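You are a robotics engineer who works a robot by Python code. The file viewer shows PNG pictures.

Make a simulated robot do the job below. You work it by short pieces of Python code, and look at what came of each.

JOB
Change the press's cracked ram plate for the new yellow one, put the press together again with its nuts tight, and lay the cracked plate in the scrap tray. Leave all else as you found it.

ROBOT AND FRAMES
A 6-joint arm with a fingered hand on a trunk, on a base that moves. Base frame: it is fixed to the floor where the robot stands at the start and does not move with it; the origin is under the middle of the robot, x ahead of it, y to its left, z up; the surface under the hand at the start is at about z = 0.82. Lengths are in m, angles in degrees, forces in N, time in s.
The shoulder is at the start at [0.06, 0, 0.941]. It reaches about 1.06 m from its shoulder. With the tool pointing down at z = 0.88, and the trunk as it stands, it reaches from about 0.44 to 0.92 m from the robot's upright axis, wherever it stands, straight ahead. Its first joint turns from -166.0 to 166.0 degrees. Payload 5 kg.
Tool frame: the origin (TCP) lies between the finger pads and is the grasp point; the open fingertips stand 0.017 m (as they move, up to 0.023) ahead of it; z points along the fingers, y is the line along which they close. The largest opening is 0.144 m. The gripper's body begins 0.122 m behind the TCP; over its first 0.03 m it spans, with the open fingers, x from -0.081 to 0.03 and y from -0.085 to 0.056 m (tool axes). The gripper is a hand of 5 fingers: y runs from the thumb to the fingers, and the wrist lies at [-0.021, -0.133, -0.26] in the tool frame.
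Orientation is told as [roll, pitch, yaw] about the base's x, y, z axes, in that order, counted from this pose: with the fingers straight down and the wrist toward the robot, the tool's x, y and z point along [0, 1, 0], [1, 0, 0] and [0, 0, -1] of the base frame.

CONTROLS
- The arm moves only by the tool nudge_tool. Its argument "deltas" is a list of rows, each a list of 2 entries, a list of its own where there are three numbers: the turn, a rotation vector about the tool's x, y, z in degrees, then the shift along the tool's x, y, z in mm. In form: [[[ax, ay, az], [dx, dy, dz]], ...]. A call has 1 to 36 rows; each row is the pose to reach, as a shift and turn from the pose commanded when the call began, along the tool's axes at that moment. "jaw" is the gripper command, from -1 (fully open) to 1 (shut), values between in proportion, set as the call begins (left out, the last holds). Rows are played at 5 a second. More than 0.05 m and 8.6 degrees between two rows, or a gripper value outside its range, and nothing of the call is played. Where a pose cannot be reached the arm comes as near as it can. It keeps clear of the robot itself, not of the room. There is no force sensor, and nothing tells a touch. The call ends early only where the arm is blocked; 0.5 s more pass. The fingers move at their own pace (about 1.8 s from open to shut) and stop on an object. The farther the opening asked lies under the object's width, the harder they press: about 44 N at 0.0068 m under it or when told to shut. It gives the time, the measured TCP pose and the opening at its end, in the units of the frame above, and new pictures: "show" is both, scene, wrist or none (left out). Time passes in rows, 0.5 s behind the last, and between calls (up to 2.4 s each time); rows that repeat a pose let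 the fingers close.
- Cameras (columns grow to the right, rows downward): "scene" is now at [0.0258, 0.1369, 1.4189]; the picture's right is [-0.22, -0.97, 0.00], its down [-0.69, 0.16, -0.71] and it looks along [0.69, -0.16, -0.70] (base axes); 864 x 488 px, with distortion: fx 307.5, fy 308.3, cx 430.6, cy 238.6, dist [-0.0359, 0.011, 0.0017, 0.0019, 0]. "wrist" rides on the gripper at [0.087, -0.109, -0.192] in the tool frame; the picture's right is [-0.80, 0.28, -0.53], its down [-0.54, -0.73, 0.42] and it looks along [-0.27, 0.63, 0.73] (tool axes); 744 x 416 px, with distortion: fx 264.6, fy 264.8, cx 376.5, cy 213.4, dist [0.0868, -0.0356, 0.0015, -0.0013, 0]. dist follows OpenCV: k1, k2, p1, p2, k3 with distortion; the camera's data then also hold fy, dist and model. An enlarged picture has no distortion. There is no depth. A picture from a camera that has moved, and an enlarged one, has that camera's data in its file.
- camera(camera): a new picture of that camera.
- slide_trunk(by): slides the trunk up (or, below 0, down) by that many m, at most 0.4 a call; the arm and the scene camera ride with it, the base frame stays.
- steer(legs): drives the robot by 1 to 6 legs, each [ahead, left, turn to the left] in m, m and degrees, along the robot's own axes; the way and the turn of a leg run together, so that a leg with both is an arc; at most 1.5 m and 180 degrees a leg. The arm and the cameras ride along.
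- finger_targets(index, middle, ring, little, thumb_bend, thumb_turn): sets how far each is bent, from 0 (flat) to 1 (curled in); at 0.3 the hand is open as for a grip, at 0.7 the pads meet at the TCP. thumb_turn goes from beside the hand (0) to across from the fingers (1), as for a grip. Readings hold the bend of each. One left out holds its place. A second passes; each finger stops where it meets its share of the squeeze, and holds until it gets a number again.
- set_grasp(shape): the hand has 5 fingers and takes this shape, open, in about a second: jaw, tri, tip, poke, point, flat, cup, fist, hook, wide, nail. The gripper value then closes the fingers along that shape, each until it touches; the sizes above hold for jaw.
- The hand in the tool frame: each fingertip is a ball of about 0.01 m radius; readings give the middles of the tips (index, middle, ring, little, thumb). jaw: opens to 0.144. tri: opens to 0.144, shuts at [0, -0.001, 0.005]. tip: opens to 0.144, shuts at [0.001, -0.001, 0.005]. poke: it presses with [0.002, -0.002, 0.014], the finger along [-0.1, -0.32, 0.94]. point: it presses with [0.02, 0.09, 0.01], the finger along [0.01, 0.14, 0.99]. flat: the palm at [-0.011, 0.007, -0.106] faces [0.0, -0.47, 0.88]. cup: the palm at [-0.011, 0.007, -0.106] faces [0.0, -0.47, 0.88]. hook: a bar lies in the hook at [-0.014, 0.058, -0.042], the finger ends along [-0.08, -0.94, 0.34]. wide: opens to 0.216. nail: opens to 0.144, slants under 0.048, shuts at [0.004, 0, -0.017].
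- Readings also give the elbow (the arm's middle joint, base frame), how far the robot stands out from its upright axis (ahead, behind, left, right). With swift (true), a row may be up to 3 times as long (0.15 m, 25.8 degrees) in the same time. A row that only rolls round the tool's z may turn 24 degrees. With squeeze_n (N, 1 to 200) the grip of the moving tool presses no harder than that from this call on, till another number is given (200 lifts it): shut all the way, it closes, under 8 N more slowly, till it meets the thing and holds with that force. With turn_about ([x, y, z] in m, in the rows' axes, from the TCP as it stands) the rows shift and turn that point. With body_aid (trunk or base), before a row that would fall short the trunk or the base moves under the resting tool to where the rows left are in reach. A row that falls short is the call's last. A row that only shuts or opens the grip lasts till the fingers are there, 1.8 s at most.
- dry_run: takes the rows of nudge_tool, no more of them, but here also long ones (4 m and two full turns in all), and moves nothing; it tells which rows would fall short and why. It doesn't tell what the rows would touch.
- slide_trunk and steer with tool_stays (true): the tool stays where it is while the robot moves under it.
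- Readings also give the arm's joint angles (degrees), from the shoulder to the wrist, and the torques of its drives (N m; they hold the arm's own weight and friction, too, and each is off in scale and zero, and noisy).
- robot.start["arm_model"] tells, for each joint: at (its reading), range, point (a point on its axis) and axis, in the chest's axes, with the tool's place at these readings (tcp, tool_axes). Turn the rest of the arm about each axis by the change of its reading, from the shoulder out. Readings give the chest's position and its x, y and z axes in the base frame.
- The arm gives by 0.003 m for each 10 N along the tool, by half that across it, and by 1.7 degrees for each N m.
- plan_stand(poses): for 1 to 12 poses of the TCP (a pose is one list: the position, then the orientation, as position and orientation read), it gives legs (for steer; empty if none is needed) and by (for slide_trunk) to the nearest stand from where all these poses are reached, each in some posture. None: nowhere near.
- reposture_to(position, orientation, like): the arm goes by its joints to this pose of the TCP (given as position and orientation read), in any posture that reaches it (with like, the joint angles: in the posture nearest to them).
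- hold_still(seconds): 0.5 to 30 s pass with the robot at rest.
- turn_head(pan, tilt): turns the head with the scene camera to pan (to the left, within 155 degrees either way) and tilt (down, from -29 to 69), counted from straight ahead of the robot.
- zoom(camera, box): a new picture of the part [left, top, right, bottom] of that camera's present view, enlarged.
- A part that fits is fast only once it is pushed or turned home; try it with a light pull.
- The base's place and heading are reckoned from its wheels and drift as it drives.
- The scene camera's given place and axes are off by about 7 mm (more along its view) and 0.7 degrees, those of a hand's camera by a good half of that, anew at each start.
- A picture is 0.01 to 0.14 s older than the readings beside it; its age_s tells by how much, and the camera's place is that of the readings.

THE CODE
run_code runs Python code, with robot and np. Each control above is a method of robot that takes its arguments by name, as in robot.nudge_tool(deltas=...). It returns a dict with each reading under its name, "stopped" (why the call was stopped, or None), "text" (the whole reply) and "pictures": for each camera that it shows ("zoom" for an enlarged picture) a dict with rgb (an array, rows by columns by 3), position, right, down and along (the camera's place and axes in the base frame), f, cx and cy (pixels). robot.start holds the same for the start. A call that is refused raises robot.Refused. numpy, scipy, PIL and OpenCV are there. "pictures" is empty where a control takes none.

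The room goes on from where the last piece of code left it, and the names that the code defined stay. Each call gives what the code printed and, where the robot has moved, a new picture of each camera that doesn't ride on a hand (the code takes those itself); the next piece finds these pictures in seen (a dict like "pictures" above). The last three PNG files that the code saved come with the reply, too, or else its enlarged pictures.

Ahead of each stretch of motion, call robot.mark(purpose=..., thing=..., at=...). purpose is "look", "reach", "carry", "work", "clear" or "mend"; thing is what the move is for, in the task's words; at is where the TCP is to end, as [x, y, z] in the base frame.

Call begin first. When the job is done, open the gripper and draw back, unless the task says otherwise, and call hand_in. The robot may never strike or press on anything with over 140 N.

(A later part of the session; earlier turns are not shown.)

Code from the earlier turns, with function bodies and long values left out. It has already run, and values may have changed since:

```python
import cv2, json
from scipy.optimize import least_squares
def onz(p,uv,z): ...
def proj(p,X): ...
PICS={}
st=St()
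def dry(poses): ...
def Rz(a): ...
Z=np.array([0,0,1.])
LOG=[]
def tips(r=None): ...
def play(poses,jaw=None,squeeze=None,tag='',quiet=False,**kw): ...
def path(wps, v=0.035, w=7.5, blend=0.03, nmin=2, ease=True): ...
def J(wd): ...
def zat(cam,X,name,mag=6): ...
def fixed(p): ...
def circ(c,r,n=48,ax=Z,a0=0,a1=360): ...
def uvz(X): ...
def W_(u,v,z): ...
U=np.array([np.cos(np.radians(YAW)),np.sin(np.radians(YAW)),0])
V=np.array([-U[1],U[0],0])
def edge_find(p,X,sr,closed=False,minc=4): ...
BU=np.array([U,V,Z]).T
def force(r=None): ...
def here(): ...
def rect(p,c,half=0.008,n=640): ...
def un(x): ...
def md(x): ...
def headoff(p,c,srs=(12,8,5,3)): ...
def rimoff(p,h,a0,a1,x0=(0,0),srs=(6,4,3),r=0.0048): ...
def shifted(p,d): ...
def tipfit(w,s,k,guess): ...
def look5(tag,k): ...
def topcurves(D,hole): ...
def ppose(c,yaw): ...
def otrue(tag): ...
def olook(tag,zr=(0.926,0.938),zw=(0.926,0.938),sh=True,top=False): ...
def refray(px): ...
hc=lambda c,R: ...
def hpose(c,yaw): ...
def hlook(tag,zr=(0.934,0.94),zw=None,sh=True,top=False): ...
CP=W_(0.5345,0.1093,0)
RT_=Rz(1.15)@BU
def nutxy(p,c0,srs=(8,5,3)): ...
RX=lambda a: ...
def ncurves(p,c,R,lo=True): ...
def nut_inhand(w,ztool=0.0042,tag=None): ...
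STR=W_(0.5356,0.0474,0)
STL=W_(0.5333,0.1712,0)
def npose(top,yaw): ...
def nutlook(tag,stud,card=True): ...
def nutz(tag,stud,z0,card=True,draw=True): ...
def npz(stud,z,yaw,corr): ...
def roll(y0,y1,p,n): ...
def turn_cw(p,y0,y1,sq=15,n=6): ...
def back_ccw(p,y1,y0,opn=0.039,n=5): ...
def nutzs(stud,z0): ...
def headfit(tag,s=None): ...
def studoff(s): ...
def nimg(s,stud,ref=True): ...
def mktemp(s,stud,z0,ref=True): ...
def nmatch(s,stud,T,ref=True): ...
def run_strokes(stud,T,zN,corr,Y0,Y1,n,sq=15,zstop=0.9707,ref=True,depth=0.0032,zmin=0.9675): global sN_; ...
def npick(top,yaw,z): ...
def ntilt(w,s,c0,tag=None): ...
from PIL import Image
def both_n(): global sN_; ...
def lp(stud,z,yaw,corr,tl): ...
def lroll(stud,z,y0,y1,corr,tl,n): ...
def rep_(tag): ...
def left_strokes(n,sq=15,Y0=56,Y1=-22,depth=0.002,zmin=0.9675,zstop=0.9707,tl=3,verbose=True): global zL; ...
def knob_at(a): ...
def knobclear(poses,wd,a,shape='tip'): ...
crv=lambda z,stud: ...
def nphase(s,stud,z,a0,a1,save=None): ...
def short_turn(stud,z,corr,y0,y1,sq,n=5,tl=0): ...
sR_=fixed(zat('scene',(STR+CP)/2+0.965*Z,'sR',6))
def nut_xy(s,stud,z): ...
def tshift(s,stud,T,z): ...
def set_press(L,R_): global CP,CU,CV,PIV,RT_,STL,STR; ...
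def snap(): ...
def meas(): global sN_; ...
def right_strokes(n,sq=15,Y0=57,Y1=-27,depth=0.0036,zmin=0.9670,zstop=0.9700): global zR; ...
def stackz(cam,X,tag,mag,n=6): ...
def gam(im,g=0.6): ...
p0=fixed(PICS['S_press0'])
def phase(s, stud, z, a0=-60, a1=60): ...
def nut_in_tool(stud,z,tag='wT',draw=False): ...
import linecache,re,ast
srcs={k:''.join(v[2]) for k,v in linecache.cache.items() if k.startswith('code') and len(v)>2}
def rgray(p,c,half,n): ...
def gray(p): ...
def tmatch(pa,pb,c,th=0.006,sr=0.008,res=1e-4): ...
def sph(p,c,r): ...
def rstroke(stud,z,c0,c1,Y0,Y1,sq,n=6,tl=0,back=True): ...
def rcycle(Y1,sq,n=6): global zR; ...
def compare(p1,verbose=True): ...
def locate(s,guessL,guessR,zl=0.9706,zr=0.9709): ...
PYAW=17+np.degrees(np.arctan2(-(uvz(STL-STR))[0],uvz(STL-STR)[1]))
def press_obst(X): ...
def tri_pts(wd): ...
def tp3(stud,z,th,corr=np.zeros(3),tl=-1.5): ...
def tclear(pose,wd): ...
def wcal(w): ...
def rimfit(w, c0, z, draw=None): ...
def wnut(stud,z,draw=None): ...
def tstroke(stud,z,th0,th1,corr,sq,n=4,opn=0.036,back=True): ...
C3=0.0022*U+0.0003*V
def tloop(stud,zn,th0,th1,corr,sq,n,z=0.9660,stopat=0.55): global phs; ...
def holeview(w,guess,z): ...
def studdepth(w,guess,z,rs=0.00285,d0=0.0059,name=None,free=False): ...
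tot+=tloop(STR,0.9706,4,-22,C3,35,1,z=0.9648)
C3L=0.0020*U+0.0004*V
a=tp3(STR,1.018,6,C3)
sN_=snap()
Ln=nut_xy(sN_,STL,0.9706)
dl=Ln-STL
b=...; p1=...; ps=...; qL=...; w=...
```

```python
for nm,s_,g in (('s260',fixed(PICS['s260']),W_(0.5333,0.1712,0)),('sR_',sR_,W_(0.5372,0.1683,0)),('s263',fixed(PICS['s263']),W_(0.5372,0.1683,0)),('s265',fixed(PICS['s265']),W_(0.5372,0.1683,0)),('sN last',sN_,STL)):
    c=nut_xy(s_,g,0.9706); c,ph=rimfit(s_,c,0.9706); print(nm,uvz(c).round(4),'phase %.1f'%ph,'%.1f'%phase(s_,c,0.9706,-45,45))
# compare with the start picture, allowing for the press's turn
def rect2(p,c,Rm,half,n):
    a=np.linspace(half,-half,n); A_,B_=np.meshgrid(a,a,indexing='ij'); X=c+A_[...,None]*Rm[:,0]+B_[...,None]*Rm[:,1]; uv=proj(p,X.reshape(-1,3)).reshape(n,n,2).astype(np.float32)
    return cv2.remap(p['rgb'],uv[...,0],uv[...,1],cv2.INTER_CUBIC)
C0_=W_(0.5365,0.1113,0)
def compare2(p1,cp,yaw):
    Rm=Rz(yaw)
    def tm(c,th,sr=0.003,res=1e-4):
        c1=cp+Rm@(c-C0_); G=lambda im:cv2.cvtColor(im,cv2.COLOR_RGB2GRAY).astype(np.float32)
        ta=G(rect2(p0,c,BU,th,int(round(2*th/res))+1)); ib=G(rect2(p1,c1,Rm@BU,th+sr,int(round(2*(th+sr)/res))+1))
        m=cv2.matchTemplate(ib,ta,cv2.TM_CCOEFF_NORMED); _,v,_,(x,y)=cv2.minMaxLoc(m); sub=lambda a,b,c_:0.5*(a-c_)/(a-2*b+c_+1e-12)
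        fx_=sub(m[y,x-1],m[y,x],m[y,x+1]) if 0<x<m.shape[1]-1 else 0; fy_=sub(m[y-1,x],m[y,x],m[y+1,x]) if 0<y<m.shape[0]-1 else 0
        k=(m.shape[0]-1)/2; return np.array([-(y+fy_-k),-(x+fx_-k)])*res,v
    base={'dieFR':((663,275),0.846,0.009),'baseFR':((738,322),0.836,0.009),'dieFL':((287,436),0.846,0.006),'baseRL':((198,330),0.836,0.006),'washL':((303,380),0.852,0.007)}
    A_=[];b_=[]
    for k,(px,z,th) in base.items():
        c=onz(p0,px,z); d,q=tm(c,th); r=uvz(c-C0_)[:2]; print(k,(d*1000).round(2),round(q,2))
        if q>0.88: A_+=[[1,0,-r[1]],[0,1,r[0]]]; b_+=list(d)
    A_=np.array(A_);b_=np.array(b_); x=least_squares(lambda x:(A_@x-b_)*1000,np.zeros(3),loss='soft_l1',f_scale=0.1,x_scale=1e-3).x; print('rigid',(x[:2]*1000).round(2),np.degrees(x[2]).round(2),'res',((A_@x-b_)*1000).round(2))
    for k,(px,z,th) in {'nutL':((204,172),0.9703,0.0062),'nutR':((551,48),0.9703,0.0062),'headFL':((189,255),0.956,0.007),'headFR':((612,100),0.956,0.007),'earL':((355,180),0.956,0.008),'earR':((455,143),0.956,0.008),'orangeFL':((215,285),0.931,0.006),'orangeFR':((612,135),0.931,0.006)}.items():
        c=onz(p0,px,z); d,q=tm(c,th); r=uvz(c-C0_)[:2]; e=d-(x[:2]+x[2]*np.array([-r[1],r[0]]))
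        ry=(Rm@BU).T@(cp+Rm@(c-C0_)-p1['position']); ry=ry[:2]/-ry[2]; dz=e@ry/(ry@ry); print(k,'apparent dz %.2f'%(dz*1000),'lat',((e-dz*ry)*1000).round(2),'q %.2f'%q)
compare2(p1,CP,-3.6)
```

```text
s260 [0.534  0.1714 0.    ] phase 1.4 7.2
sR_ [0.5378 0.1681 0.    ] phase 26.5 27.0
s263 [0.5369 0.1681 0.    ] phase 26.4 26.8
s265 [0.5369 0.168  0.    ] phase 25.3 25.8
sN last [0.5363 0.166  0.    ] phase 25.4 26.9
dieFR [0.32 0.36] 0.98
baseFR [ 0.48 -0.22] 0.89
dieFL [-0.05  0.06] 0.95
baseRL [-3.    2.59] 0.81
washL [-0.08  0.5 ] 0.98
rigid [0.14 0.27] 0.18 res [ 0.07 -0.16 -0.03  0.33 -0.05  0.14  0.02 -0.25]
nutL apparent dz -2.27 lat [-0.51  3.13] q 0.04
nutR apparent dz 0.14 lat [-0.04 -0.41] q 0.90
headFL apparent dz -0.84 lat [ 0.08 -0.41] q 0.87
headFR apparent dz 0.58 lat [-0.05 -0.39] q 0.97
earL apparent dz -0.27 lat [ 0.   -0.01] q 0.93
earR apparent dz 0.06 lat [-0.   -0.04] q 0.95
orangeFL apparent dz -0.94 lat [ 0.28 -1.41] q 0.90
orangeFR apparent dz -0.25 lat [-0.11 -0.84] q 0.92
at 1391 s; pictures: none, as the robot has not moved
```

```python
STLc=Ln+0.0004*U-0.0004*V
robot.mark(purpose="work",thing="left nut",at=[float(x) for x in tp3(Ln,0.9652,-2,C3L)[0]])
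w,c,phs=wnut(Ln,0.9706); print(phs)
totL=tloop(Ln,0.9706,24,-2,C3L,22,1,z=0.9652); print(totL)
w=wcal(zat('wrist',Ln+0.968*Z,'w271',6)); print(np.round(studdepth(w,Ln,0.9706),2))
```

```text
25.713281733262594
  turn: t 1393.4 err [-2.2  0.2  3.9] yaw -2.2 tips [[13.1, 14.1, 6.1], [-12.7, 17.9, 4.9], [0.5, -16.8, 4.5]] F uvz [-4.7  2.9  7.8] M [0.07 0.1  0.03]
  back: t 1395.7 err [-3.3 -0.1  0.7] F uvz [-0.3  0.2  0.2] M [-0.27  0.11 -0.06]
stroke 0 turned 26.1 nut off [-1.5 -0.4]
[np.float64(26.071517383732502)]
[ 7.48  2.85 -0.4  22.13]
at 1396 s; pictures: scene, wT.png, b.png, w271.png
```

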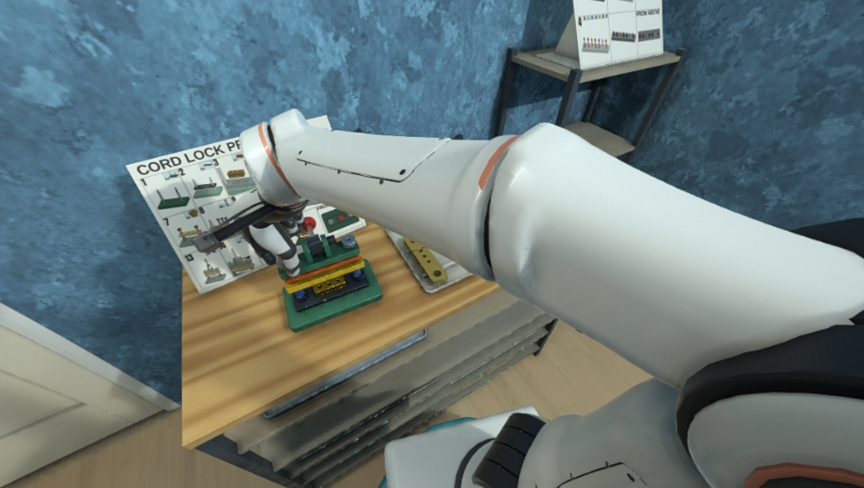

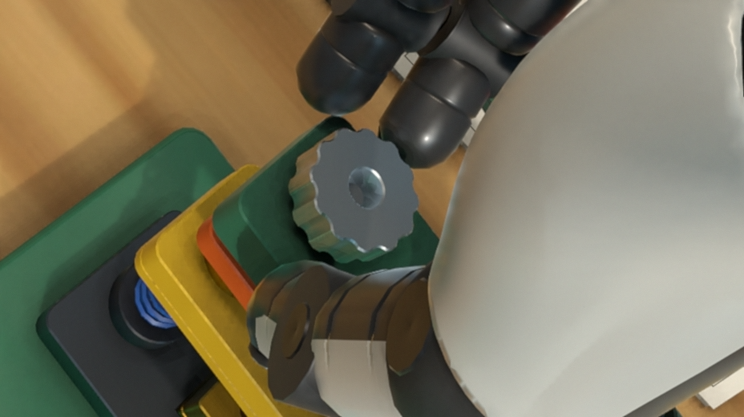

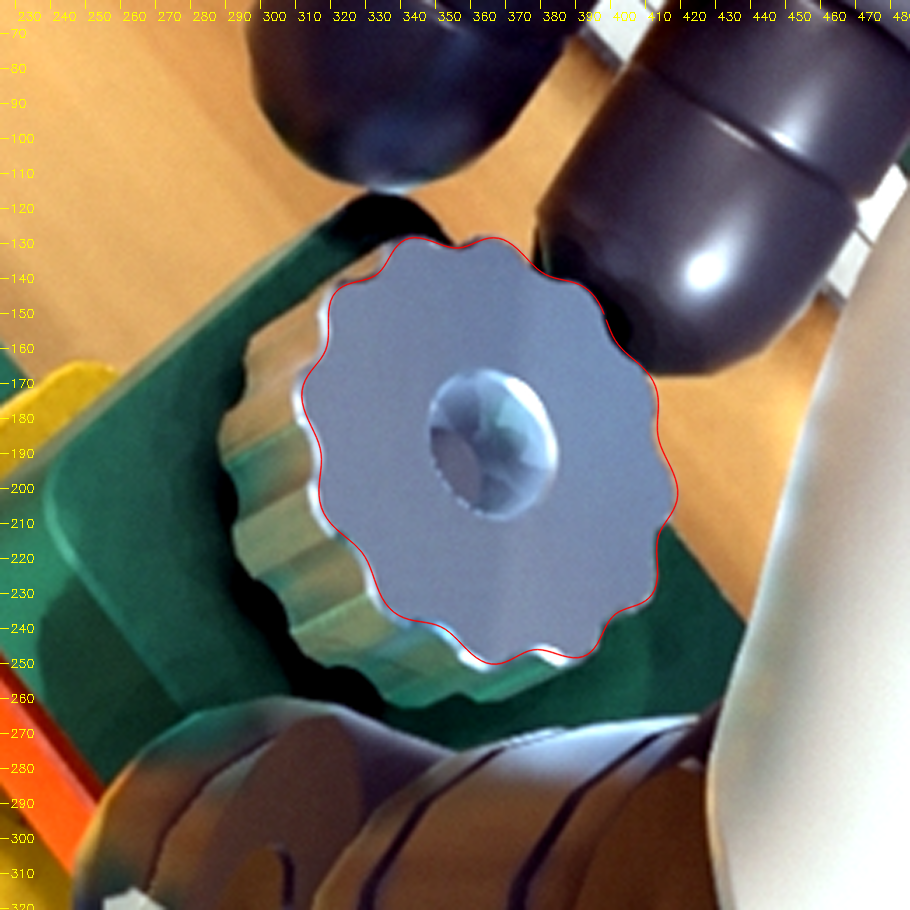

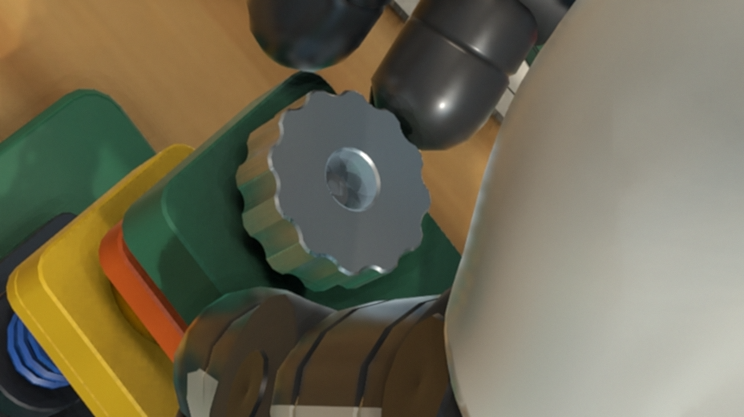

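```python
totL+=tloop(Ln,0.9705,24,-3,C3L,22,4,z=0.9652); print(totL,sum(totL))
w=wcal(zat('wrist',Ln+0.968*Z,'w272',6)); im,sl,ph,c=holeview(w,Ln,0.9705); print(sl); Image.fromarray(im).resize((840,840)).save('a.png')
```

```text
turn: t 1397.8 err [-3.7 -0.3  2.5] yaw -3.0 tips [[12.9, 18.1, 4.5], [-11.5, 21.9, 4.1], [0.1, -16.5, 4.7]] F uvz [-8.5  0.8 10. ] M [0.02 0.23 0.04]
  back: t 1399.9 err [-0.8  1.  -1.6] F uvz [ 0.2 -0.2 -0.1] M [-0.19  0.11 -0.07]
stroke 0 turned 9.8 nut off [ 3.  -0.4]
[np.float64(26.071517383732502), np.float64(9.84292764442192)] 35.91444502815442
0.7604040851191161
at 1400 s; pictures: scene, b.png, w272.png, a.png
```

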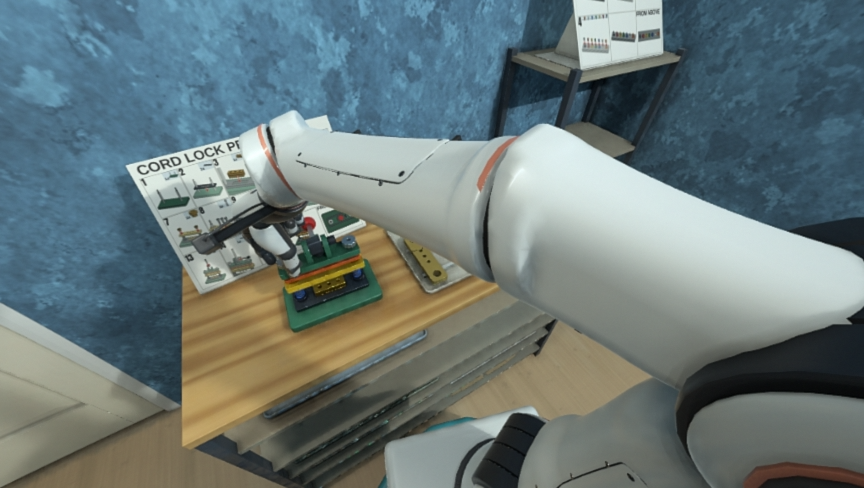

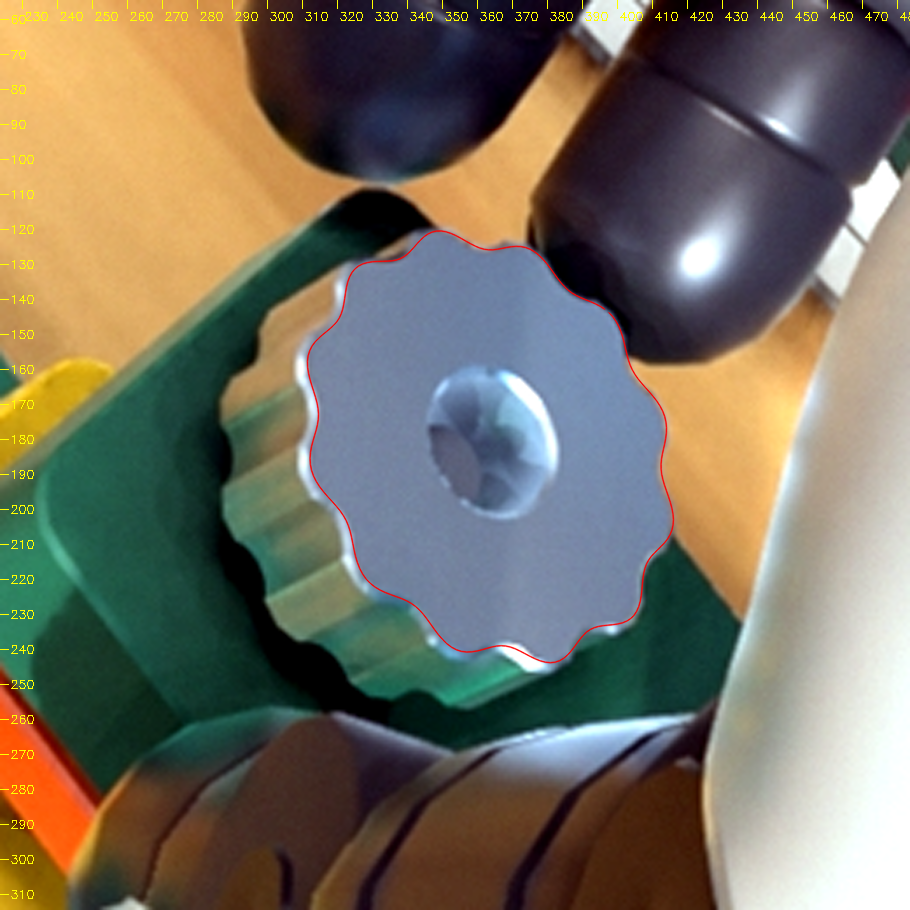

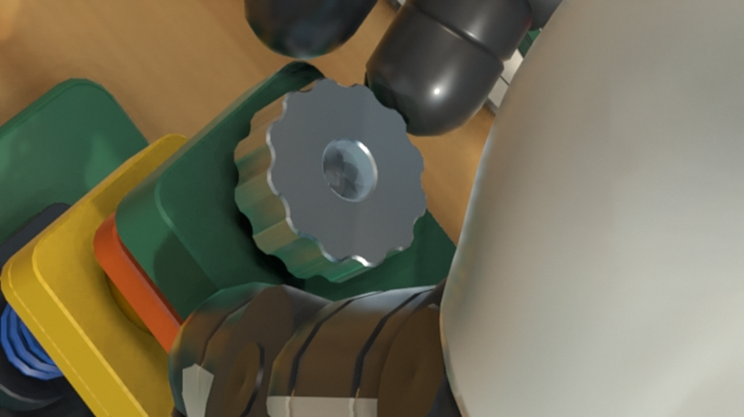

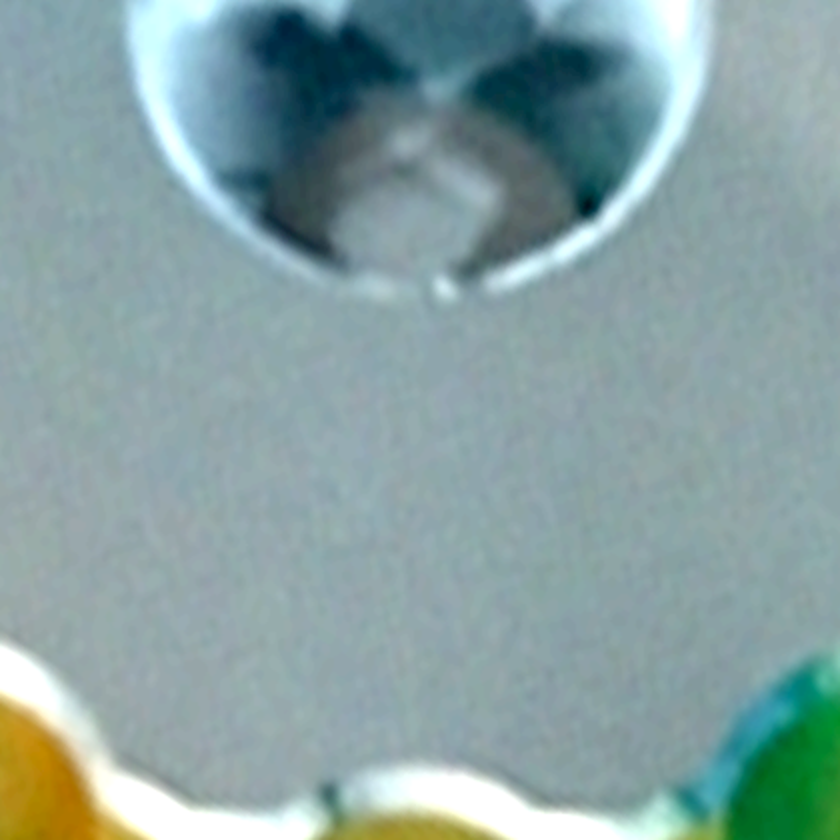

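```python
def tgrip(stud,z,th,corr,sq):
    q=tp3(stud,z,th,corr); play([q,q],quiet=True); print('  pose z %.4f'%st.mp[2],'err',(uvz(st.mp-st.p)*1000).round(1),force())
    play([q,q,q],jaw=1,squeeze=sq,quiet=True); print('  shut z %.4f'%st.mp[2],'err',(uvz(st.mp-st.p)*1000).round(1),'tips',(tips()[[0,1,4]]*1000).round(1).tolist(),force())
tgrip(Ln,0.9692,24,C3L,22)
otrue('273'); w=fixed(zat('wrist',Ln+0.966*Z,'w273',4)); s=fixed(zat('scene',Ln+0.966*Z,'s273',6))
```

```text
pose z 0.9724 err [-3.  -0.1 -1.8] F uvz [-0.8  0.1 -0.4] M [-0.2  -0.23 -0.19]
  shut z 0.9722 err [-2.7 -0.3 -2. ] tips [[12.3, 17.1, 5.1], [-11.4, 20.3, 4.7], [-0.6, -19.2, 3.8]] F uvz [-1.1 -0.8 -0.9] M [-0.02  0.04  0.02]
true-cmd uvz mm [-2.3 -0.5 -1. ] z 0.9732
at 1406 s; pictures: scene, w273.png, s273.png
```

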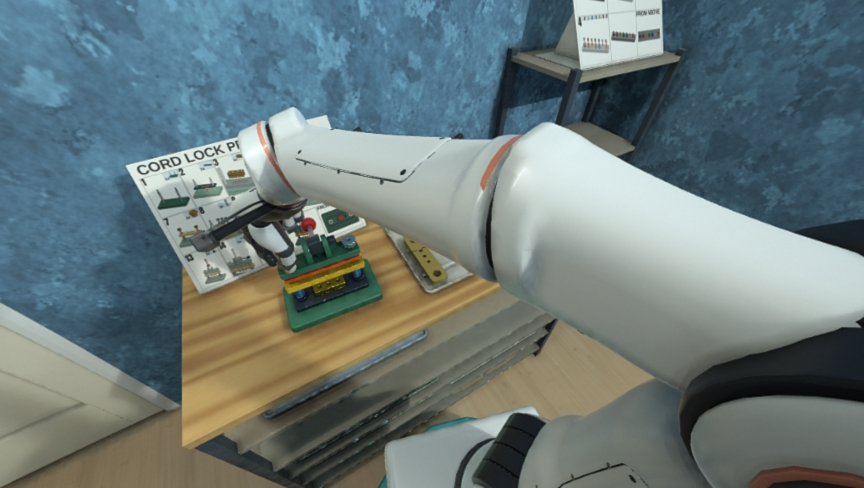

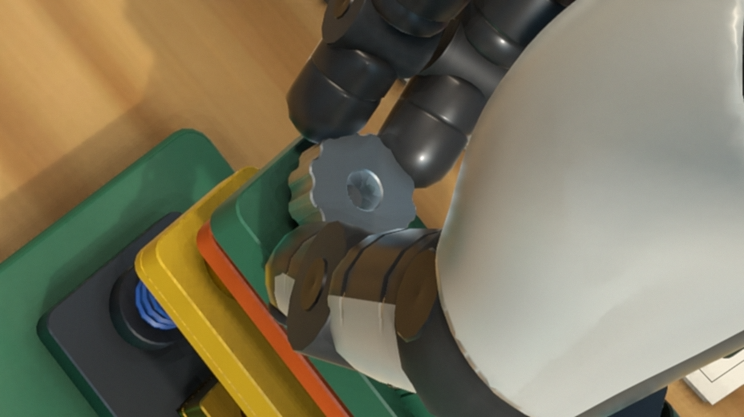

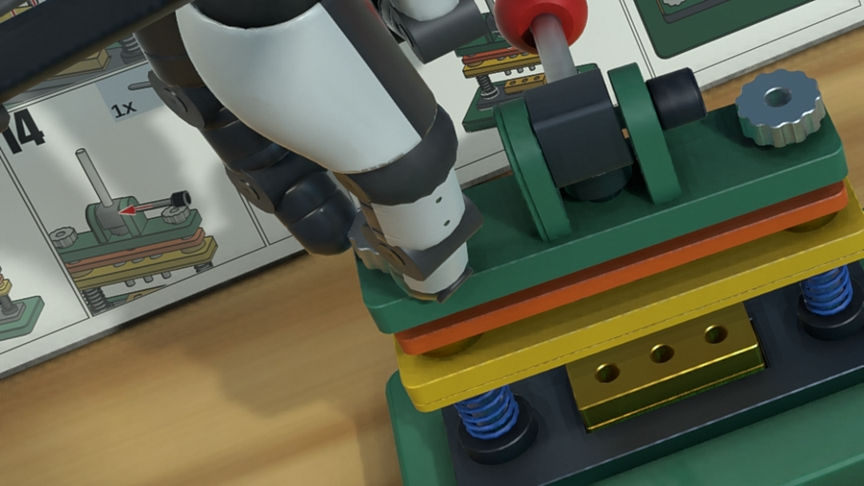

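```python
def tturn(stud,z,th0,th1,corr,n=4,jaw=None,sq=None,pre=0):
    w=np.ones(n); w[0]=w[-1]=0.7; s_=np.cumsum(w)/w.sum()
    play([here()]*pre+[tp3(stud,z,th0+(th1-th0)*t,corr) for t in s_],jaw=jaw,squeeze=sq,quiet=True)
    print('  turn: t %.1f z %.4f'%(st.r['clock'],st.mp[2]),'err',(uvz(st.mp-st.p)*1000).round(1),'yaw %.1f'%(st.r['orientation'][2]-PYAW),'tips',(tips()[[0,1,4]]*1000).round(1).tolist(),force())
def tback(stud,z,th1,th0,corr,zn,opn=0.036):
    global phs
    play([here()]+[tp3(stud,z,th1+(th0-th1)*t,corr) for t in (0.25,0.7,1.0)],jaw=J(opn),quiet=True)
    print('  back: t %.1f z %.4f'%(st.r['clock'],st.mp[2]),'err',(uvz(st.mp-st.p)*1000).round(1),force())
    w=wcal(zat('wrist',stud+(zn-0.005)*Z,'wT',5)); c=nut_xy(w,np.r_[onz(w,HOLEPX(w),zn)[:2],0] if False else stud,zn)
    best=None
    for du in (-0.002,0,0.002):
        c1=nut_xy(w,stud+du*U,zn); X=circ(c1+zn*Z,0.00475,40); e,n_,ok=edge_find(w,X,3); sc_=np.abs(((proj(w,X)-e)*n_).sum(1))[ok]; sc_=(sc_<1).sum()
        if best is None or sc_>best[0]: best=(sc_,c1)
    c,ph=rimfit(w,best[1],zn,'b.png'); d=(ph-phs+2)%30-2; phs=ph; print('  turned %.1f'%d,'phase %.1f'%ph,'nut off',(uvz(c-stud)*1000)[:2].round(1)); return d
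tturn(Ln,0.9688,24,-2,C3L,n=5)
wE=wcal(zat('wrist',Ln+0.966*Z,'wE',4))
d=tback(Ln,0.9686,-2,24,C3L,0.9704); totL.append(d)
```

```text
turn: t 1410.3 z 0.9729 err [-2.9  1.8 -0.9] yaw -1.7 tips [[11.9, 15.4, 3.6], [-11.9, 20.0, 5.1], [-4.5, -18.2, 2.7]] F uvz [-1.1  0.8 -4.8] M [ 0.09 -0.1   0.23]
  back: t 1413.3 z 0.9746 err [-2.  -0.9  1. ] F uvz [-0.4 -0.6  0.4] M [-0.18  0.09 -0.04]
  turned 6.6 phase 8.2 nut off [-0.4 -0.3]
at 1413 s; pictures: scene, wE.png, wT.png, b.png
```

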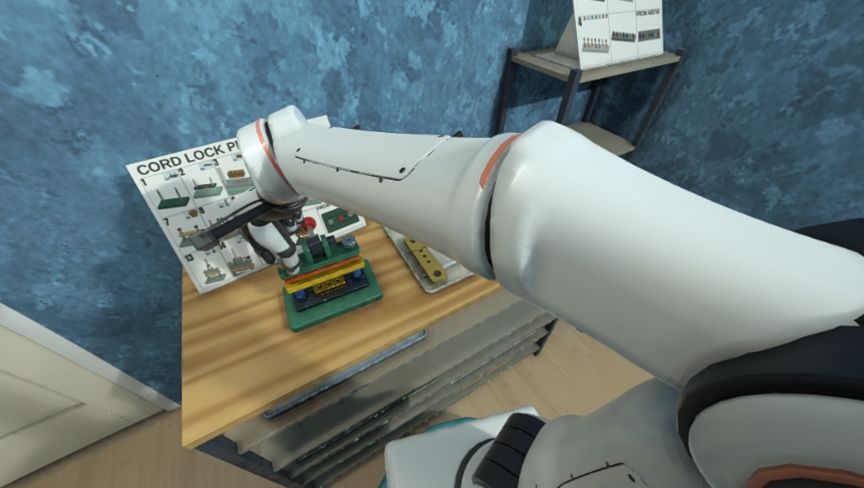

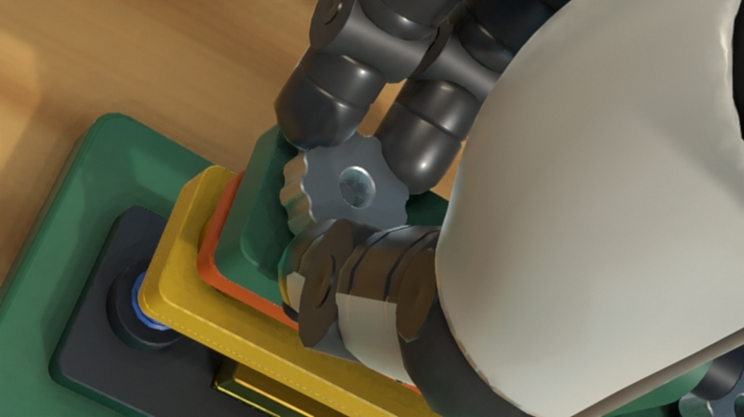

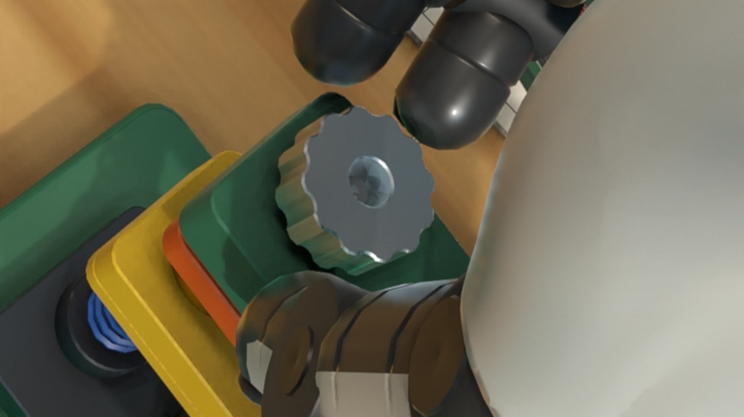

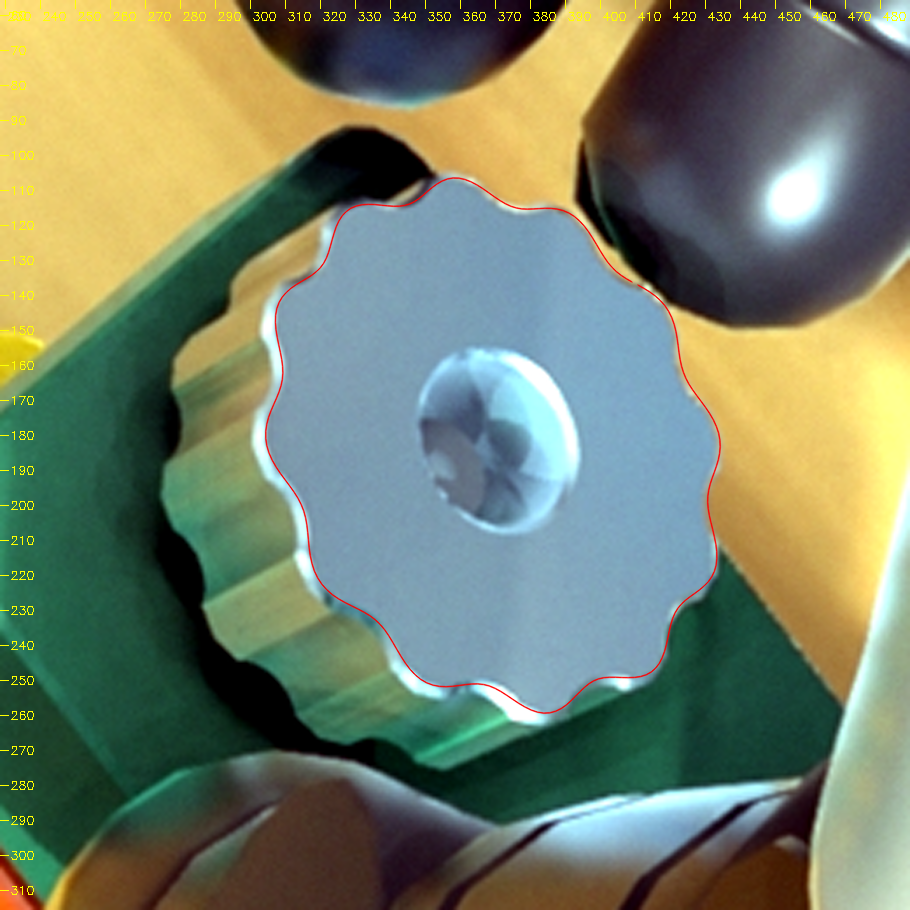

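```python
for k in sorted(srcs,key=lambda s:int(s[4:]) if s[4:].isdigit() else 0)[:45]:
    for m in re.finditer(r'.*squeeze.*',srcs[k]):
        print(k,m.group(0)[:200])
for L in LOG[4:8]: print(L['r']['clock'],L['r']['fingertips'][0],L['r']['fingertips'][4])
wn=stackz('wrist',Ln+0.966*Z,'w274',5,4); wn=wcal(PICS['w274'])|{'rgb':wn['rgb']}; wo=fixed(PICS['w270'])
ims=[]
for w in (wo,wn):
    c=nut_xy(w,Ln+0.0005*U-0.0008*V,0.9705); c,ph=rimfit(w,c,0.9705); ims.append((w,c)); print(uvz(c),ph,np.round(studdepth(w,c,0.9705),2))
(wa,ca),(wb,cb)=ims
for nm,off,z,th in (('hole',np.zeros(3),0.9705,0.0056),('stud',np.zeros(3),0.9646,0.0028),('cornerRL',RT_@np.array([0.0175,0.0145,0]),0.956,0.003),('cornerFL',RT_@np.array([-0.019,0.0135,0]),0.956,0.004)):
    d,q=tmatch(wa,wb,ca+off+z*Z+(0.0012*U if nm=='stud' else 0),th if nm!='stud' else 0.002,sr=0.003,res=5e-5); print(nm,(d*1000).round(3),round(q,2))
print('rim',uvz(cb-ca)*1000, 'slopes',[ (uvz(c+0.97*Z-w['position'])[:2]/uvz(c+0.97*Z-w['position'])[2]).round(3) for w,c in ims])
```

```text
code9 def play(poses,jaw=None,squeeze=None,tag='',quiet=False,**kw):
code9         if squeeze is not None and i==0: a['squeeze_n']=squeeze
code9 def go(wps,jaw=None,squeeze=None,tag='',**k): return play(path(wps,**k),jaw=jaw,squeeze=squeeze,tag=tag)
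code18 play([p0,p0,p0]+arc(g,-45,-20,-20),jaw=1,squeeze=30)
code20     play([p0,p0]+arc(g,a0,a1,lean,dz=dz,step=8.5),jaw=1,squeeze=sq)
code24 play([p0,p0,p0]+arc(g,-45,45,-20,dz=0.0025,step=8.5),jaw=1,squeeze=15); print(tips()[[0,4]],st.r['joint torques'])
code25     play([p0]+arc(g,a0,a1,lean,dz=dz,step=8.5,off=off),jaw=1,squeeze=sq,quiet=True)
code35 play([gp(gL,handR(YAW-45,LL))]+arc(gL,-45,52,LL,dz=0.0004,step=8.5),jaw=1,squeeze=30); print(status())
code41 play([(st.p,st.R)],jaw=1,squeeze=40)
7.2 [-0.0001, 0.0312, 0.0057] [0.0004, -0.0329, 0.004]
10.0 [-0.0004, 0.022, 0.0045] [-0.0005, -0.0199, 0.0044]
12.0 [0.0006, 0.0223, 0.0054] [0.0, -0.021, 0.0037]
15.9 [0.0001, 0.0308, 0.006] [0.0002, -0.0307, 0.0042]
[0.5365 0.165  0.    ] 25.695158913051372 [ 5.88  2.85  0.1  25.7 ]
[0.5353 0.1659 0.    ] 8.30166844822482 [5.92 2.85 0.1  8.31]
hole [-1.203  0.887] 0.99
stud [-1.247  0.936] 0.96
cornerRL [-0.995  0.55 ] 0.94
cornerFL [-0.935  1.296] 0.85
rim [-1.2058  0.8834  0.    ] slopes [array([-0.745,  0.206]), array([-0.738,  0.211])]
at 1413 s; pictures: w274.png
```

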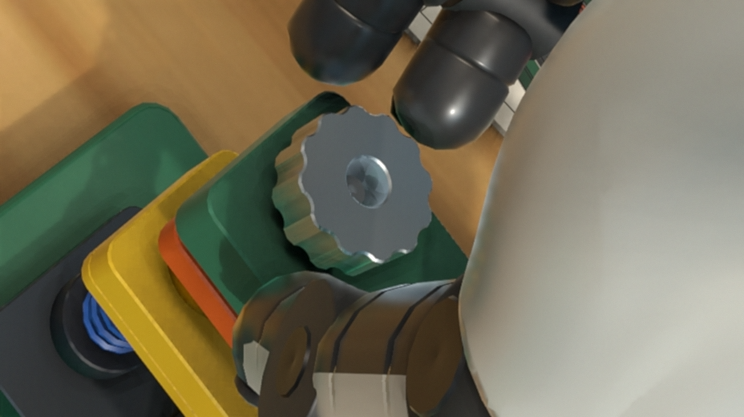

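```python
sNow=stackz('scene',CP+0.915*Z,'s275',5.0,4)
for nm,s_ in (('s270',p1),('s273',fixed(PICS['s273'])),('now',sNow)):
    c=nut_xy(s_,STR,0.9706); c,ph=rimfit(s_,c,0.9706); print(nm,uvz(c).round(4),'right phase %.1f'%ph)
for nm,(u_,v_,z_) in {'dieFR':(-0.021,-0.078,0.846),'dieFL':(-0.022,0.076,0.846),'baseFR':(-0.051,-0.098,0.836),'headFR':(-0.018,-0.075,0.956),'earR':(-0.015,-0.018,0.956),'earL':(-0.015,0.018,0.956)}.items():
    d,q=tmatch(p1,sNow,CP+RT_@np.array([u_,v_,0])+z_*Z,0.006,sr=0.004); print(nm,(d*1000).round(2),round(q,2))
ks=[k for k in PICS if re.match(r's2[45]\d',k)]; print(ks)
print([k for k in PICS if re.match(r'[sw](\d|1\d)[a-e]?$',k)])
for k in ('S_press0','s2a','s3a','s4a','s5a','s6a','s7a','s8a','s9a','s11a','s12a','s13a','s14a','s15a'):
    s_=fixed(PICS[k])
    try:
        X=W_(0.5366,0.173,0.9703); uv=proj(s_,X[None])[0]
        if 50<uv[0]<814 and 40<uv[1]<446:
            c=nut_xy(s_,W_(0.5366,0.173,0),0.9703); c,ph=rimfit(s_,c,0.9703); print(k,uvz(c).round(4),'left phase %.1f'%ph)
    except Exception as e: print(k,e)
```

```text
s270 [0.5282 0.0424 0.    ] right phase 23.4
s273 [0.5291 0.0426 0.    ] right phase 22.9
now [0.5281 0.0424 0.    ] right phase 23.2
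dieFR [-0.1   0.01] 1.0
dieFL [-0.09  0.01] 1.0
baseFR [-0.09  0.03] 1.0
headFR [-0.82  0.23] 0.99
earR [-0.51  0.24] 0.99
earL [-0.32  0.21] 0.99
['s240a', 's241a', 's242a', 's243a', 's243b', 's244a', 's245a', 's246a', 's247a', 's248a', 's249a', 's250a', 's250h', 's251h', 's252a', 's253a', 's255a', 's256a', 's257a', 's258a', 's259']
['w0a', 'w0b', 's0b', 's0c', 's0d', 'w0c', 's0e', 'w1', 'w1a', 'w1b', 'w1c', 'w1d', 'w1e', 'w2', 'w2a', 's2a', 'w2b', 'w3a', 's3a', 'w4a', 's4a', 'w5a', 's5a', 's6a', 'w6a', 'w7a', 's7a', 'w8a', 's8a', 'w9a', 's9a', 'w10a', 'w11a', 's11a', 'w12a', 's12a', 'w13a', 's13a', 'w14a', 's14a', 'w15a', 's15a', 'w15b', 'w15c', 'w15d', 'w15e', 's15b', 'w16', 'w16a', 's16a', 'w17a', 'w18a', 'w19a']
S_press0 [0.5374 0.1733 0.    ] left phase 0.0
at 1413 s; pictures: s275.png
```

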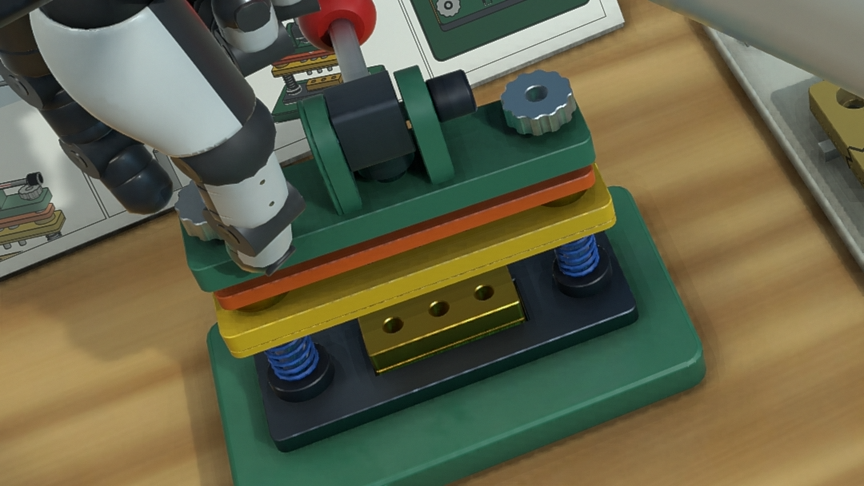

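```python
def base_pose(p1,cp,yaw):
    for it in range(2):
        Rm=Rz(yaw); A_=[];b_=[]
        for k,(px,z,th) in {'dieFR':((663,275),0.846,0.009),'baseFR':((738,322),0.836,0.009),'dieFL':((287,436),0.846,0.006),'washL':((303,380),0.852,0.007)}.items():
            c=onz(p0,px,z); c1=cp+Rm@(c-C0_); uv=proj(p1,c1[None])[0]
            if not(35<uv[0]<829 and 35<uv[1]<455): continue
            G=lambda im:cv2.cvtColor(im,cv2.COLOR_RGB2GRAY).astype(np.float32); res=1e-4; sr=0.003
            ta=G(rect2(p0,c,BU,th,int(round(2*th/res))+1)); ib=G(rect2(p1,c1,Rm@BU,th+sr,int(round(2*(th+sr)/res))+1))
            m=cv2.matchTemplate(ib,ta,cv2.TM_CCOEFF_NORMED); _,v,_,(x,y)=cv2.minMaxLoc(m); sub=lambda a,b,c_:0.5*(a-c_)/(a-2*b+c_+1e-12)
            if v<0.85 or not(0<x<m.shape[1]-1 and 0<y<m.shape[0]-1): continue
            kk=(m.shape[0]-1)/2; d=np.array([-(y+sub(m[y-1,x],m[y,x],m[y+1,x])-kk),-(x+sub(m[y,x-1],m[y,x],m[y,x+1])-kk)])*res; r=uvz(c-C0_)[:2]
            A_+=[[1,0,-r[1]],[0,1,r[0]]]; b_+=list(d)
        x=np.linalg.lstsq(np.array(A_),np.array(b_),rcond=None)[0]; cp=cp+Rm@(x[0]*U+x[1]*V); yaw+=np.degrees(x[2])
    return cp,yaw,len(b_)//2
o0={}
for nm,g in (('L',W_(0.5366,0.173,0)),('R',W_(0.5364,0.0498,0))):
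    c=nut_xy(p0,g,0.9703); o0[nm],ph=rimfit(p0,c,0.9703)
def heights(p1,cp,yaw,which='LR'):
    cp,yaw,n=base_pose(p1,cp,yaw); txt='yaw %.2f n %d'%(yaw,n)
    for nm in which:
        g=cp+Rz(yaw)@(o0[nm]-C0_); c=nut_xy(p1,g,0.9703); c,ph=rimfit(p1,c,0.9703); e=uvz(c-g)[:2]; ry=uvz(g+0.97*Z-p1['position']); ry=ry[:2]/-ry[2]; dz=e@ry/(ry@ry)
        txt+=' | %s dz %.2f lat %.2f phase(press) %.1f'%(nm,dz*1000,np.cross(ry/np.linalg.norm(ry),e)*1000,(ph+yaw)%30)
    return txt
print('s263',heights(fixed(PICS['s263']),W_(0.5371,0.1066,0),-0.36))
print('s265',heights(fixed(PICS['s265']),W_(0.5371,0.1066,0),-0.36))
print('s270',heights(p1,CP,-3.5,'R'))
print('now',heights(sNow,CP,-3.5,'R'))
ws=[wcal(PICS[k]) for k in ('w267','w268','w269')]
cs=[rimfit(w,nut_xy(w,STR+0.001*U-0.001*V,0.9706),0.9706)[0] for w in ws]
for i in (1,2):
    dh,q1=tmatch(ws[0],ws[i],cs[0]+0.9706*Z,0.0056,sr=0.004,res=5e-5); ds,q2=tmatch(ws[0],ws[i],cs[0]+0.9646*Z+0.0012*U,0.002,sr=0.004,res=5e-5); print(i,(dh*1000).round(2),(ds*1000).round(2),'stud-hole',((ds-dh)*1000).round(2),round(q1,2),round(q2,2))
```

```text
s263 yaw -0.33 n 3 | L dz -0.95 lat -0.29 phase(press) 26.1 | R dz 1.17 lat -0.49 phase(press) 4.7
s265 yaw -0.35 n 4 | L dz -1.08 lat -0.47 phase(press) 25.0 | R dz 0.53 lat -0.59 phase(press) 26.5
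s270 yaw -3.39 n 4 | R dz -0.84 lat -0.74 phase(press) 19.9
now yaw -3.40 n 4 | R dz -0.84 lat -0.74 phase(press) 19.8
1 [-1.7   1.76] [-1.49  1.91] stud-hole [0.22 0.15] 0.97 0.9
2 [-0.82  0.01] [-0.59  0.02] stud-hole [0.23 0.01] 0.97 0.9
at 1413 s; pictures: none, as the robot has not moved
```

```python
ims=[]
for nm,w in (('open before',wcal(PICS['w272'])),('shut',fixed(PICS['w273'])),('end',wE),('open after',wn)):
    best=None
    for du in (-0.002,0,0.002,0.004):
      for dv in (-0.002,0,0.002):
        c1=nut_xy(w,Ln+du*U+dv*V,0.9704); X=circ(c1+0.9704*Z,0.00475,40); e,n_,ok=edge_find(w,X,3); sc_=(np.abs(((proj(w,X)-e)*n_).sum(1))[ok]<1).sum()
        if best is None or sc_>best[0]: best=(sc_,c1)
    c,ph=rimfit(w,best[1],0.9704); print(nm,uvz(c-Ln)*1000,'%.1f'%ph); ims.append(rect(w,c+0.9704*Z,0.03,450))
Image.fromarray(gam(np.hstack(ims),0.75)).save('a.png')
```

```text
open before [ 3.051  -0.4564  0.    ] 1.7
shut [ 1.7286 -1.0198  0.    ] 2.4
end [-0.1511 -0.0761  0.    ] 8.7
open after [-0.3822 -0.3767  0.    ] 8.3
at 1413 s; pictures: a.png
```

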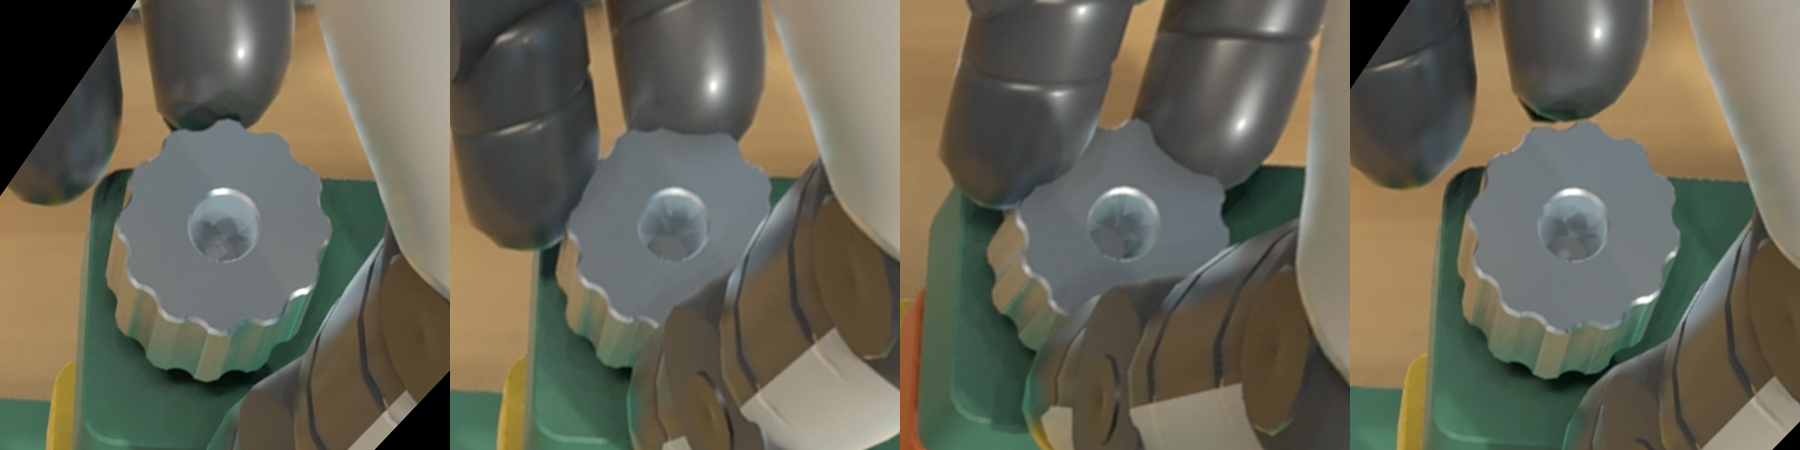

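```python
tgrip(Ln,0.9672,20,C3L+0.0003*U,32)
tturn(Ln,0.9670,20,3,C3L+0.0003*U,n=4)
wE=wcal(zat('wrist',Ln+0.966*Z,'wE',4))
q=tp3(Ln,0.9670,3,C3L); play([here()],jaw=J(0.038),quiet=True); rep_('open')
def wphase(stud,zn,draw='b.png'):
    w=wcal(zat('wrist',stud+(zn-0.005)*Z,'wT',5)); best=None
    for du in (-0.002,0,0.002,0.004):
      for dv in (-0.002,0,0.002):
        c1=nut_xy(w,stud+du*U+dv*V,zn); X=circ(c1+zn*Z,0.00475,40); e,n_,ok=edge_find(w,X,3); sc_=(np.abs(((proj(w,X)-e)*n_).sum(1))[ok]<1).sum()
        if best is None or sc_>best[0]: best=(sc_,c1)
    c,ph=rimfit(w,best[1],zn,draw); return w,c,ph
w,c,ph=wphase(Ln,0.9704); print('turned %.1f'%((ph-phs+5)%30-5),ph,uvz(c-Ln)*1000); phs=ph
```

```text
pose z 0.9737 err [-3.  -0.   1.5] F uvz [ 0.5 -0.7 -0.3] M [ 0.04 -0.08 -0.01]
  shut z 0.9734 err [-3.1  0.2  1.2] tips [[13.6, 15.9, 5.4], [-13.6, 18.8, 5.2], [1.0, -17.5, 4.1]] F uvz [-1.6  1.2 -2.2] M [-0.02  0.04 -0.02]
  turn: t 1417.0 z 0.9722 err [-2.6  3.   0.2] yaw 3.3 tips [[12.6, 12.7, 4.2], [-12.2, 19.9, 5.2], [-4.8, -17.8, 3.1]] F uvz [-4.9  7.7  0.5] M [0.1  0.17 0.36]
  open: t 1419 err [-0.6 -0.3  0.9] w 0.0366 tips [[13.0, 28.5, 6.7], [-0.1, -31.7, 4.8]] F uvz [-0.1 -0.1 -0.5] M [ 0.07 -0.06  0.06]
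turned 2.9 11.154469805045494 [ 0.8521 -0.7594  0.    ]
at 1419 s; pictures: scene, wE.png, wT.png, b.png
```

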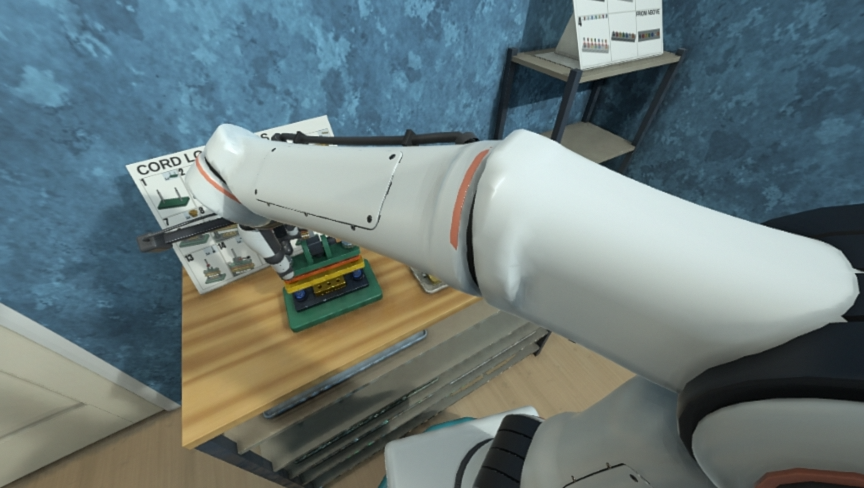

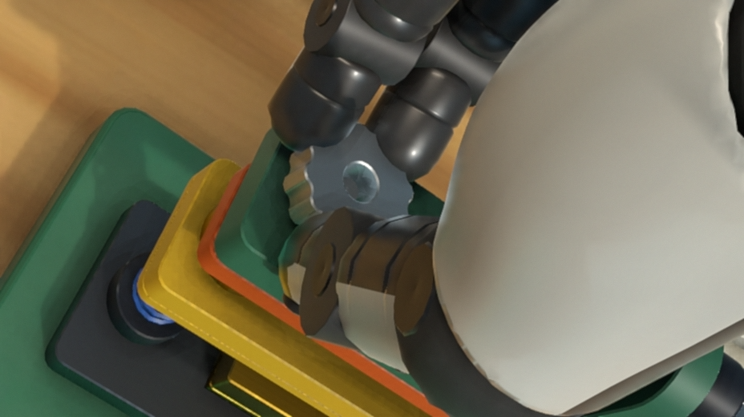

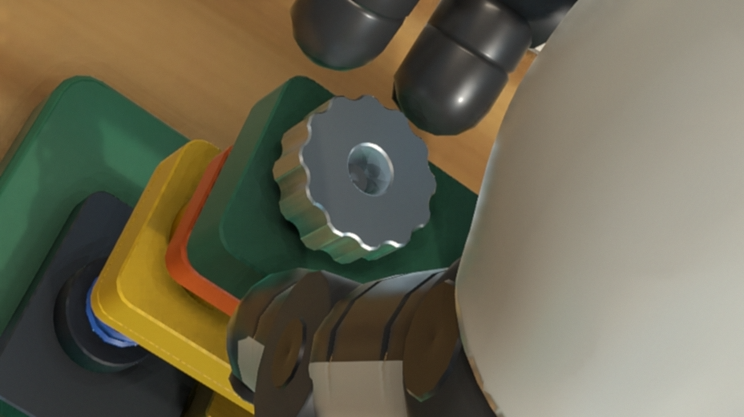

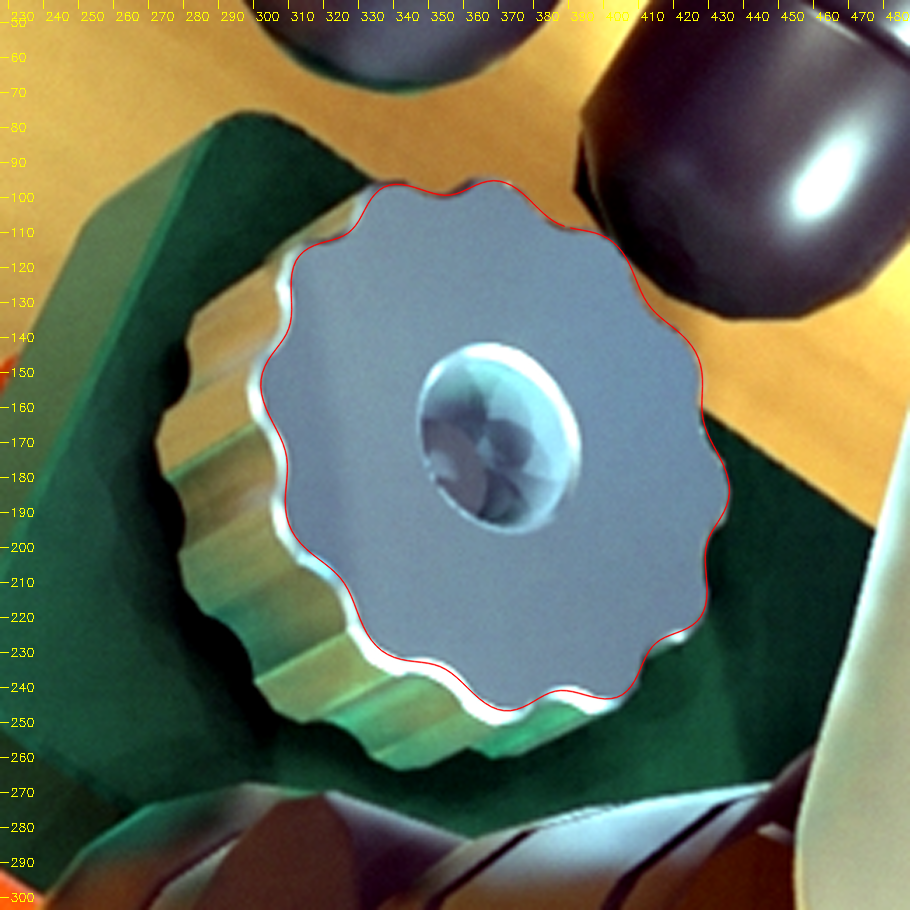

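```python
set_press(Ln,W_(0.5284,0.0425,0))
qR=tp3(STR,0.9676,4,C3+0.0003*U)
a=tp3(STL,1.018,3,C3L); b=tp3(STR,1.018,4,C3)
ps=path([(st.p+0.040*Z,st.R),(a[0]-0.02*V+0.004*Z,a[1]),(b[0]+0.02*V+0.004*Z,b[1]),(qR[0]+0.04*Z,qR[1]),qR],v=0.026,blend=0.016)
print(min(min(v for k,v in tclear(p,0.038).items() if k!='head') for p in ps))
robot.mark(purpose="reach",thing="right nut",at=[float(x) for x in qR[0]])
play(ps,quiet=True); rep_('at right'); print(st.mp[2])
otrue('276'); w=fixed(zat('wrist',STR+0.966*Z,'w276',5)); c=nut_xy(w,STR,0.9705); print('nut top in tool',st.tR.T@(c+0.9705*Z-st.tp)*1000)
w,c,phs=wphase(STR,0.9705); print(phs)
```

```text
press [0.5321 0.1044 0.    ] yaw -3.42
12.9
  at right: t 1422 err [-1.6 -0.3  1.2] w 0.0365 tips [[13.0, 28.5, 6.7], [-0.1, -31.7, 4.8]] F uvz [ 1.2 -0.5 -1.6] M [ 0.06 -0.04  0.08]
0.9738
true-cmd uvz mm [-1.7 -0.4  1.7] z 0.9742
nut top in tool [-1.1682  1.0314  3.7572]
22.998637049543355
at 1422 s; pictures: scene, w276.png, wT.png, b.png
```

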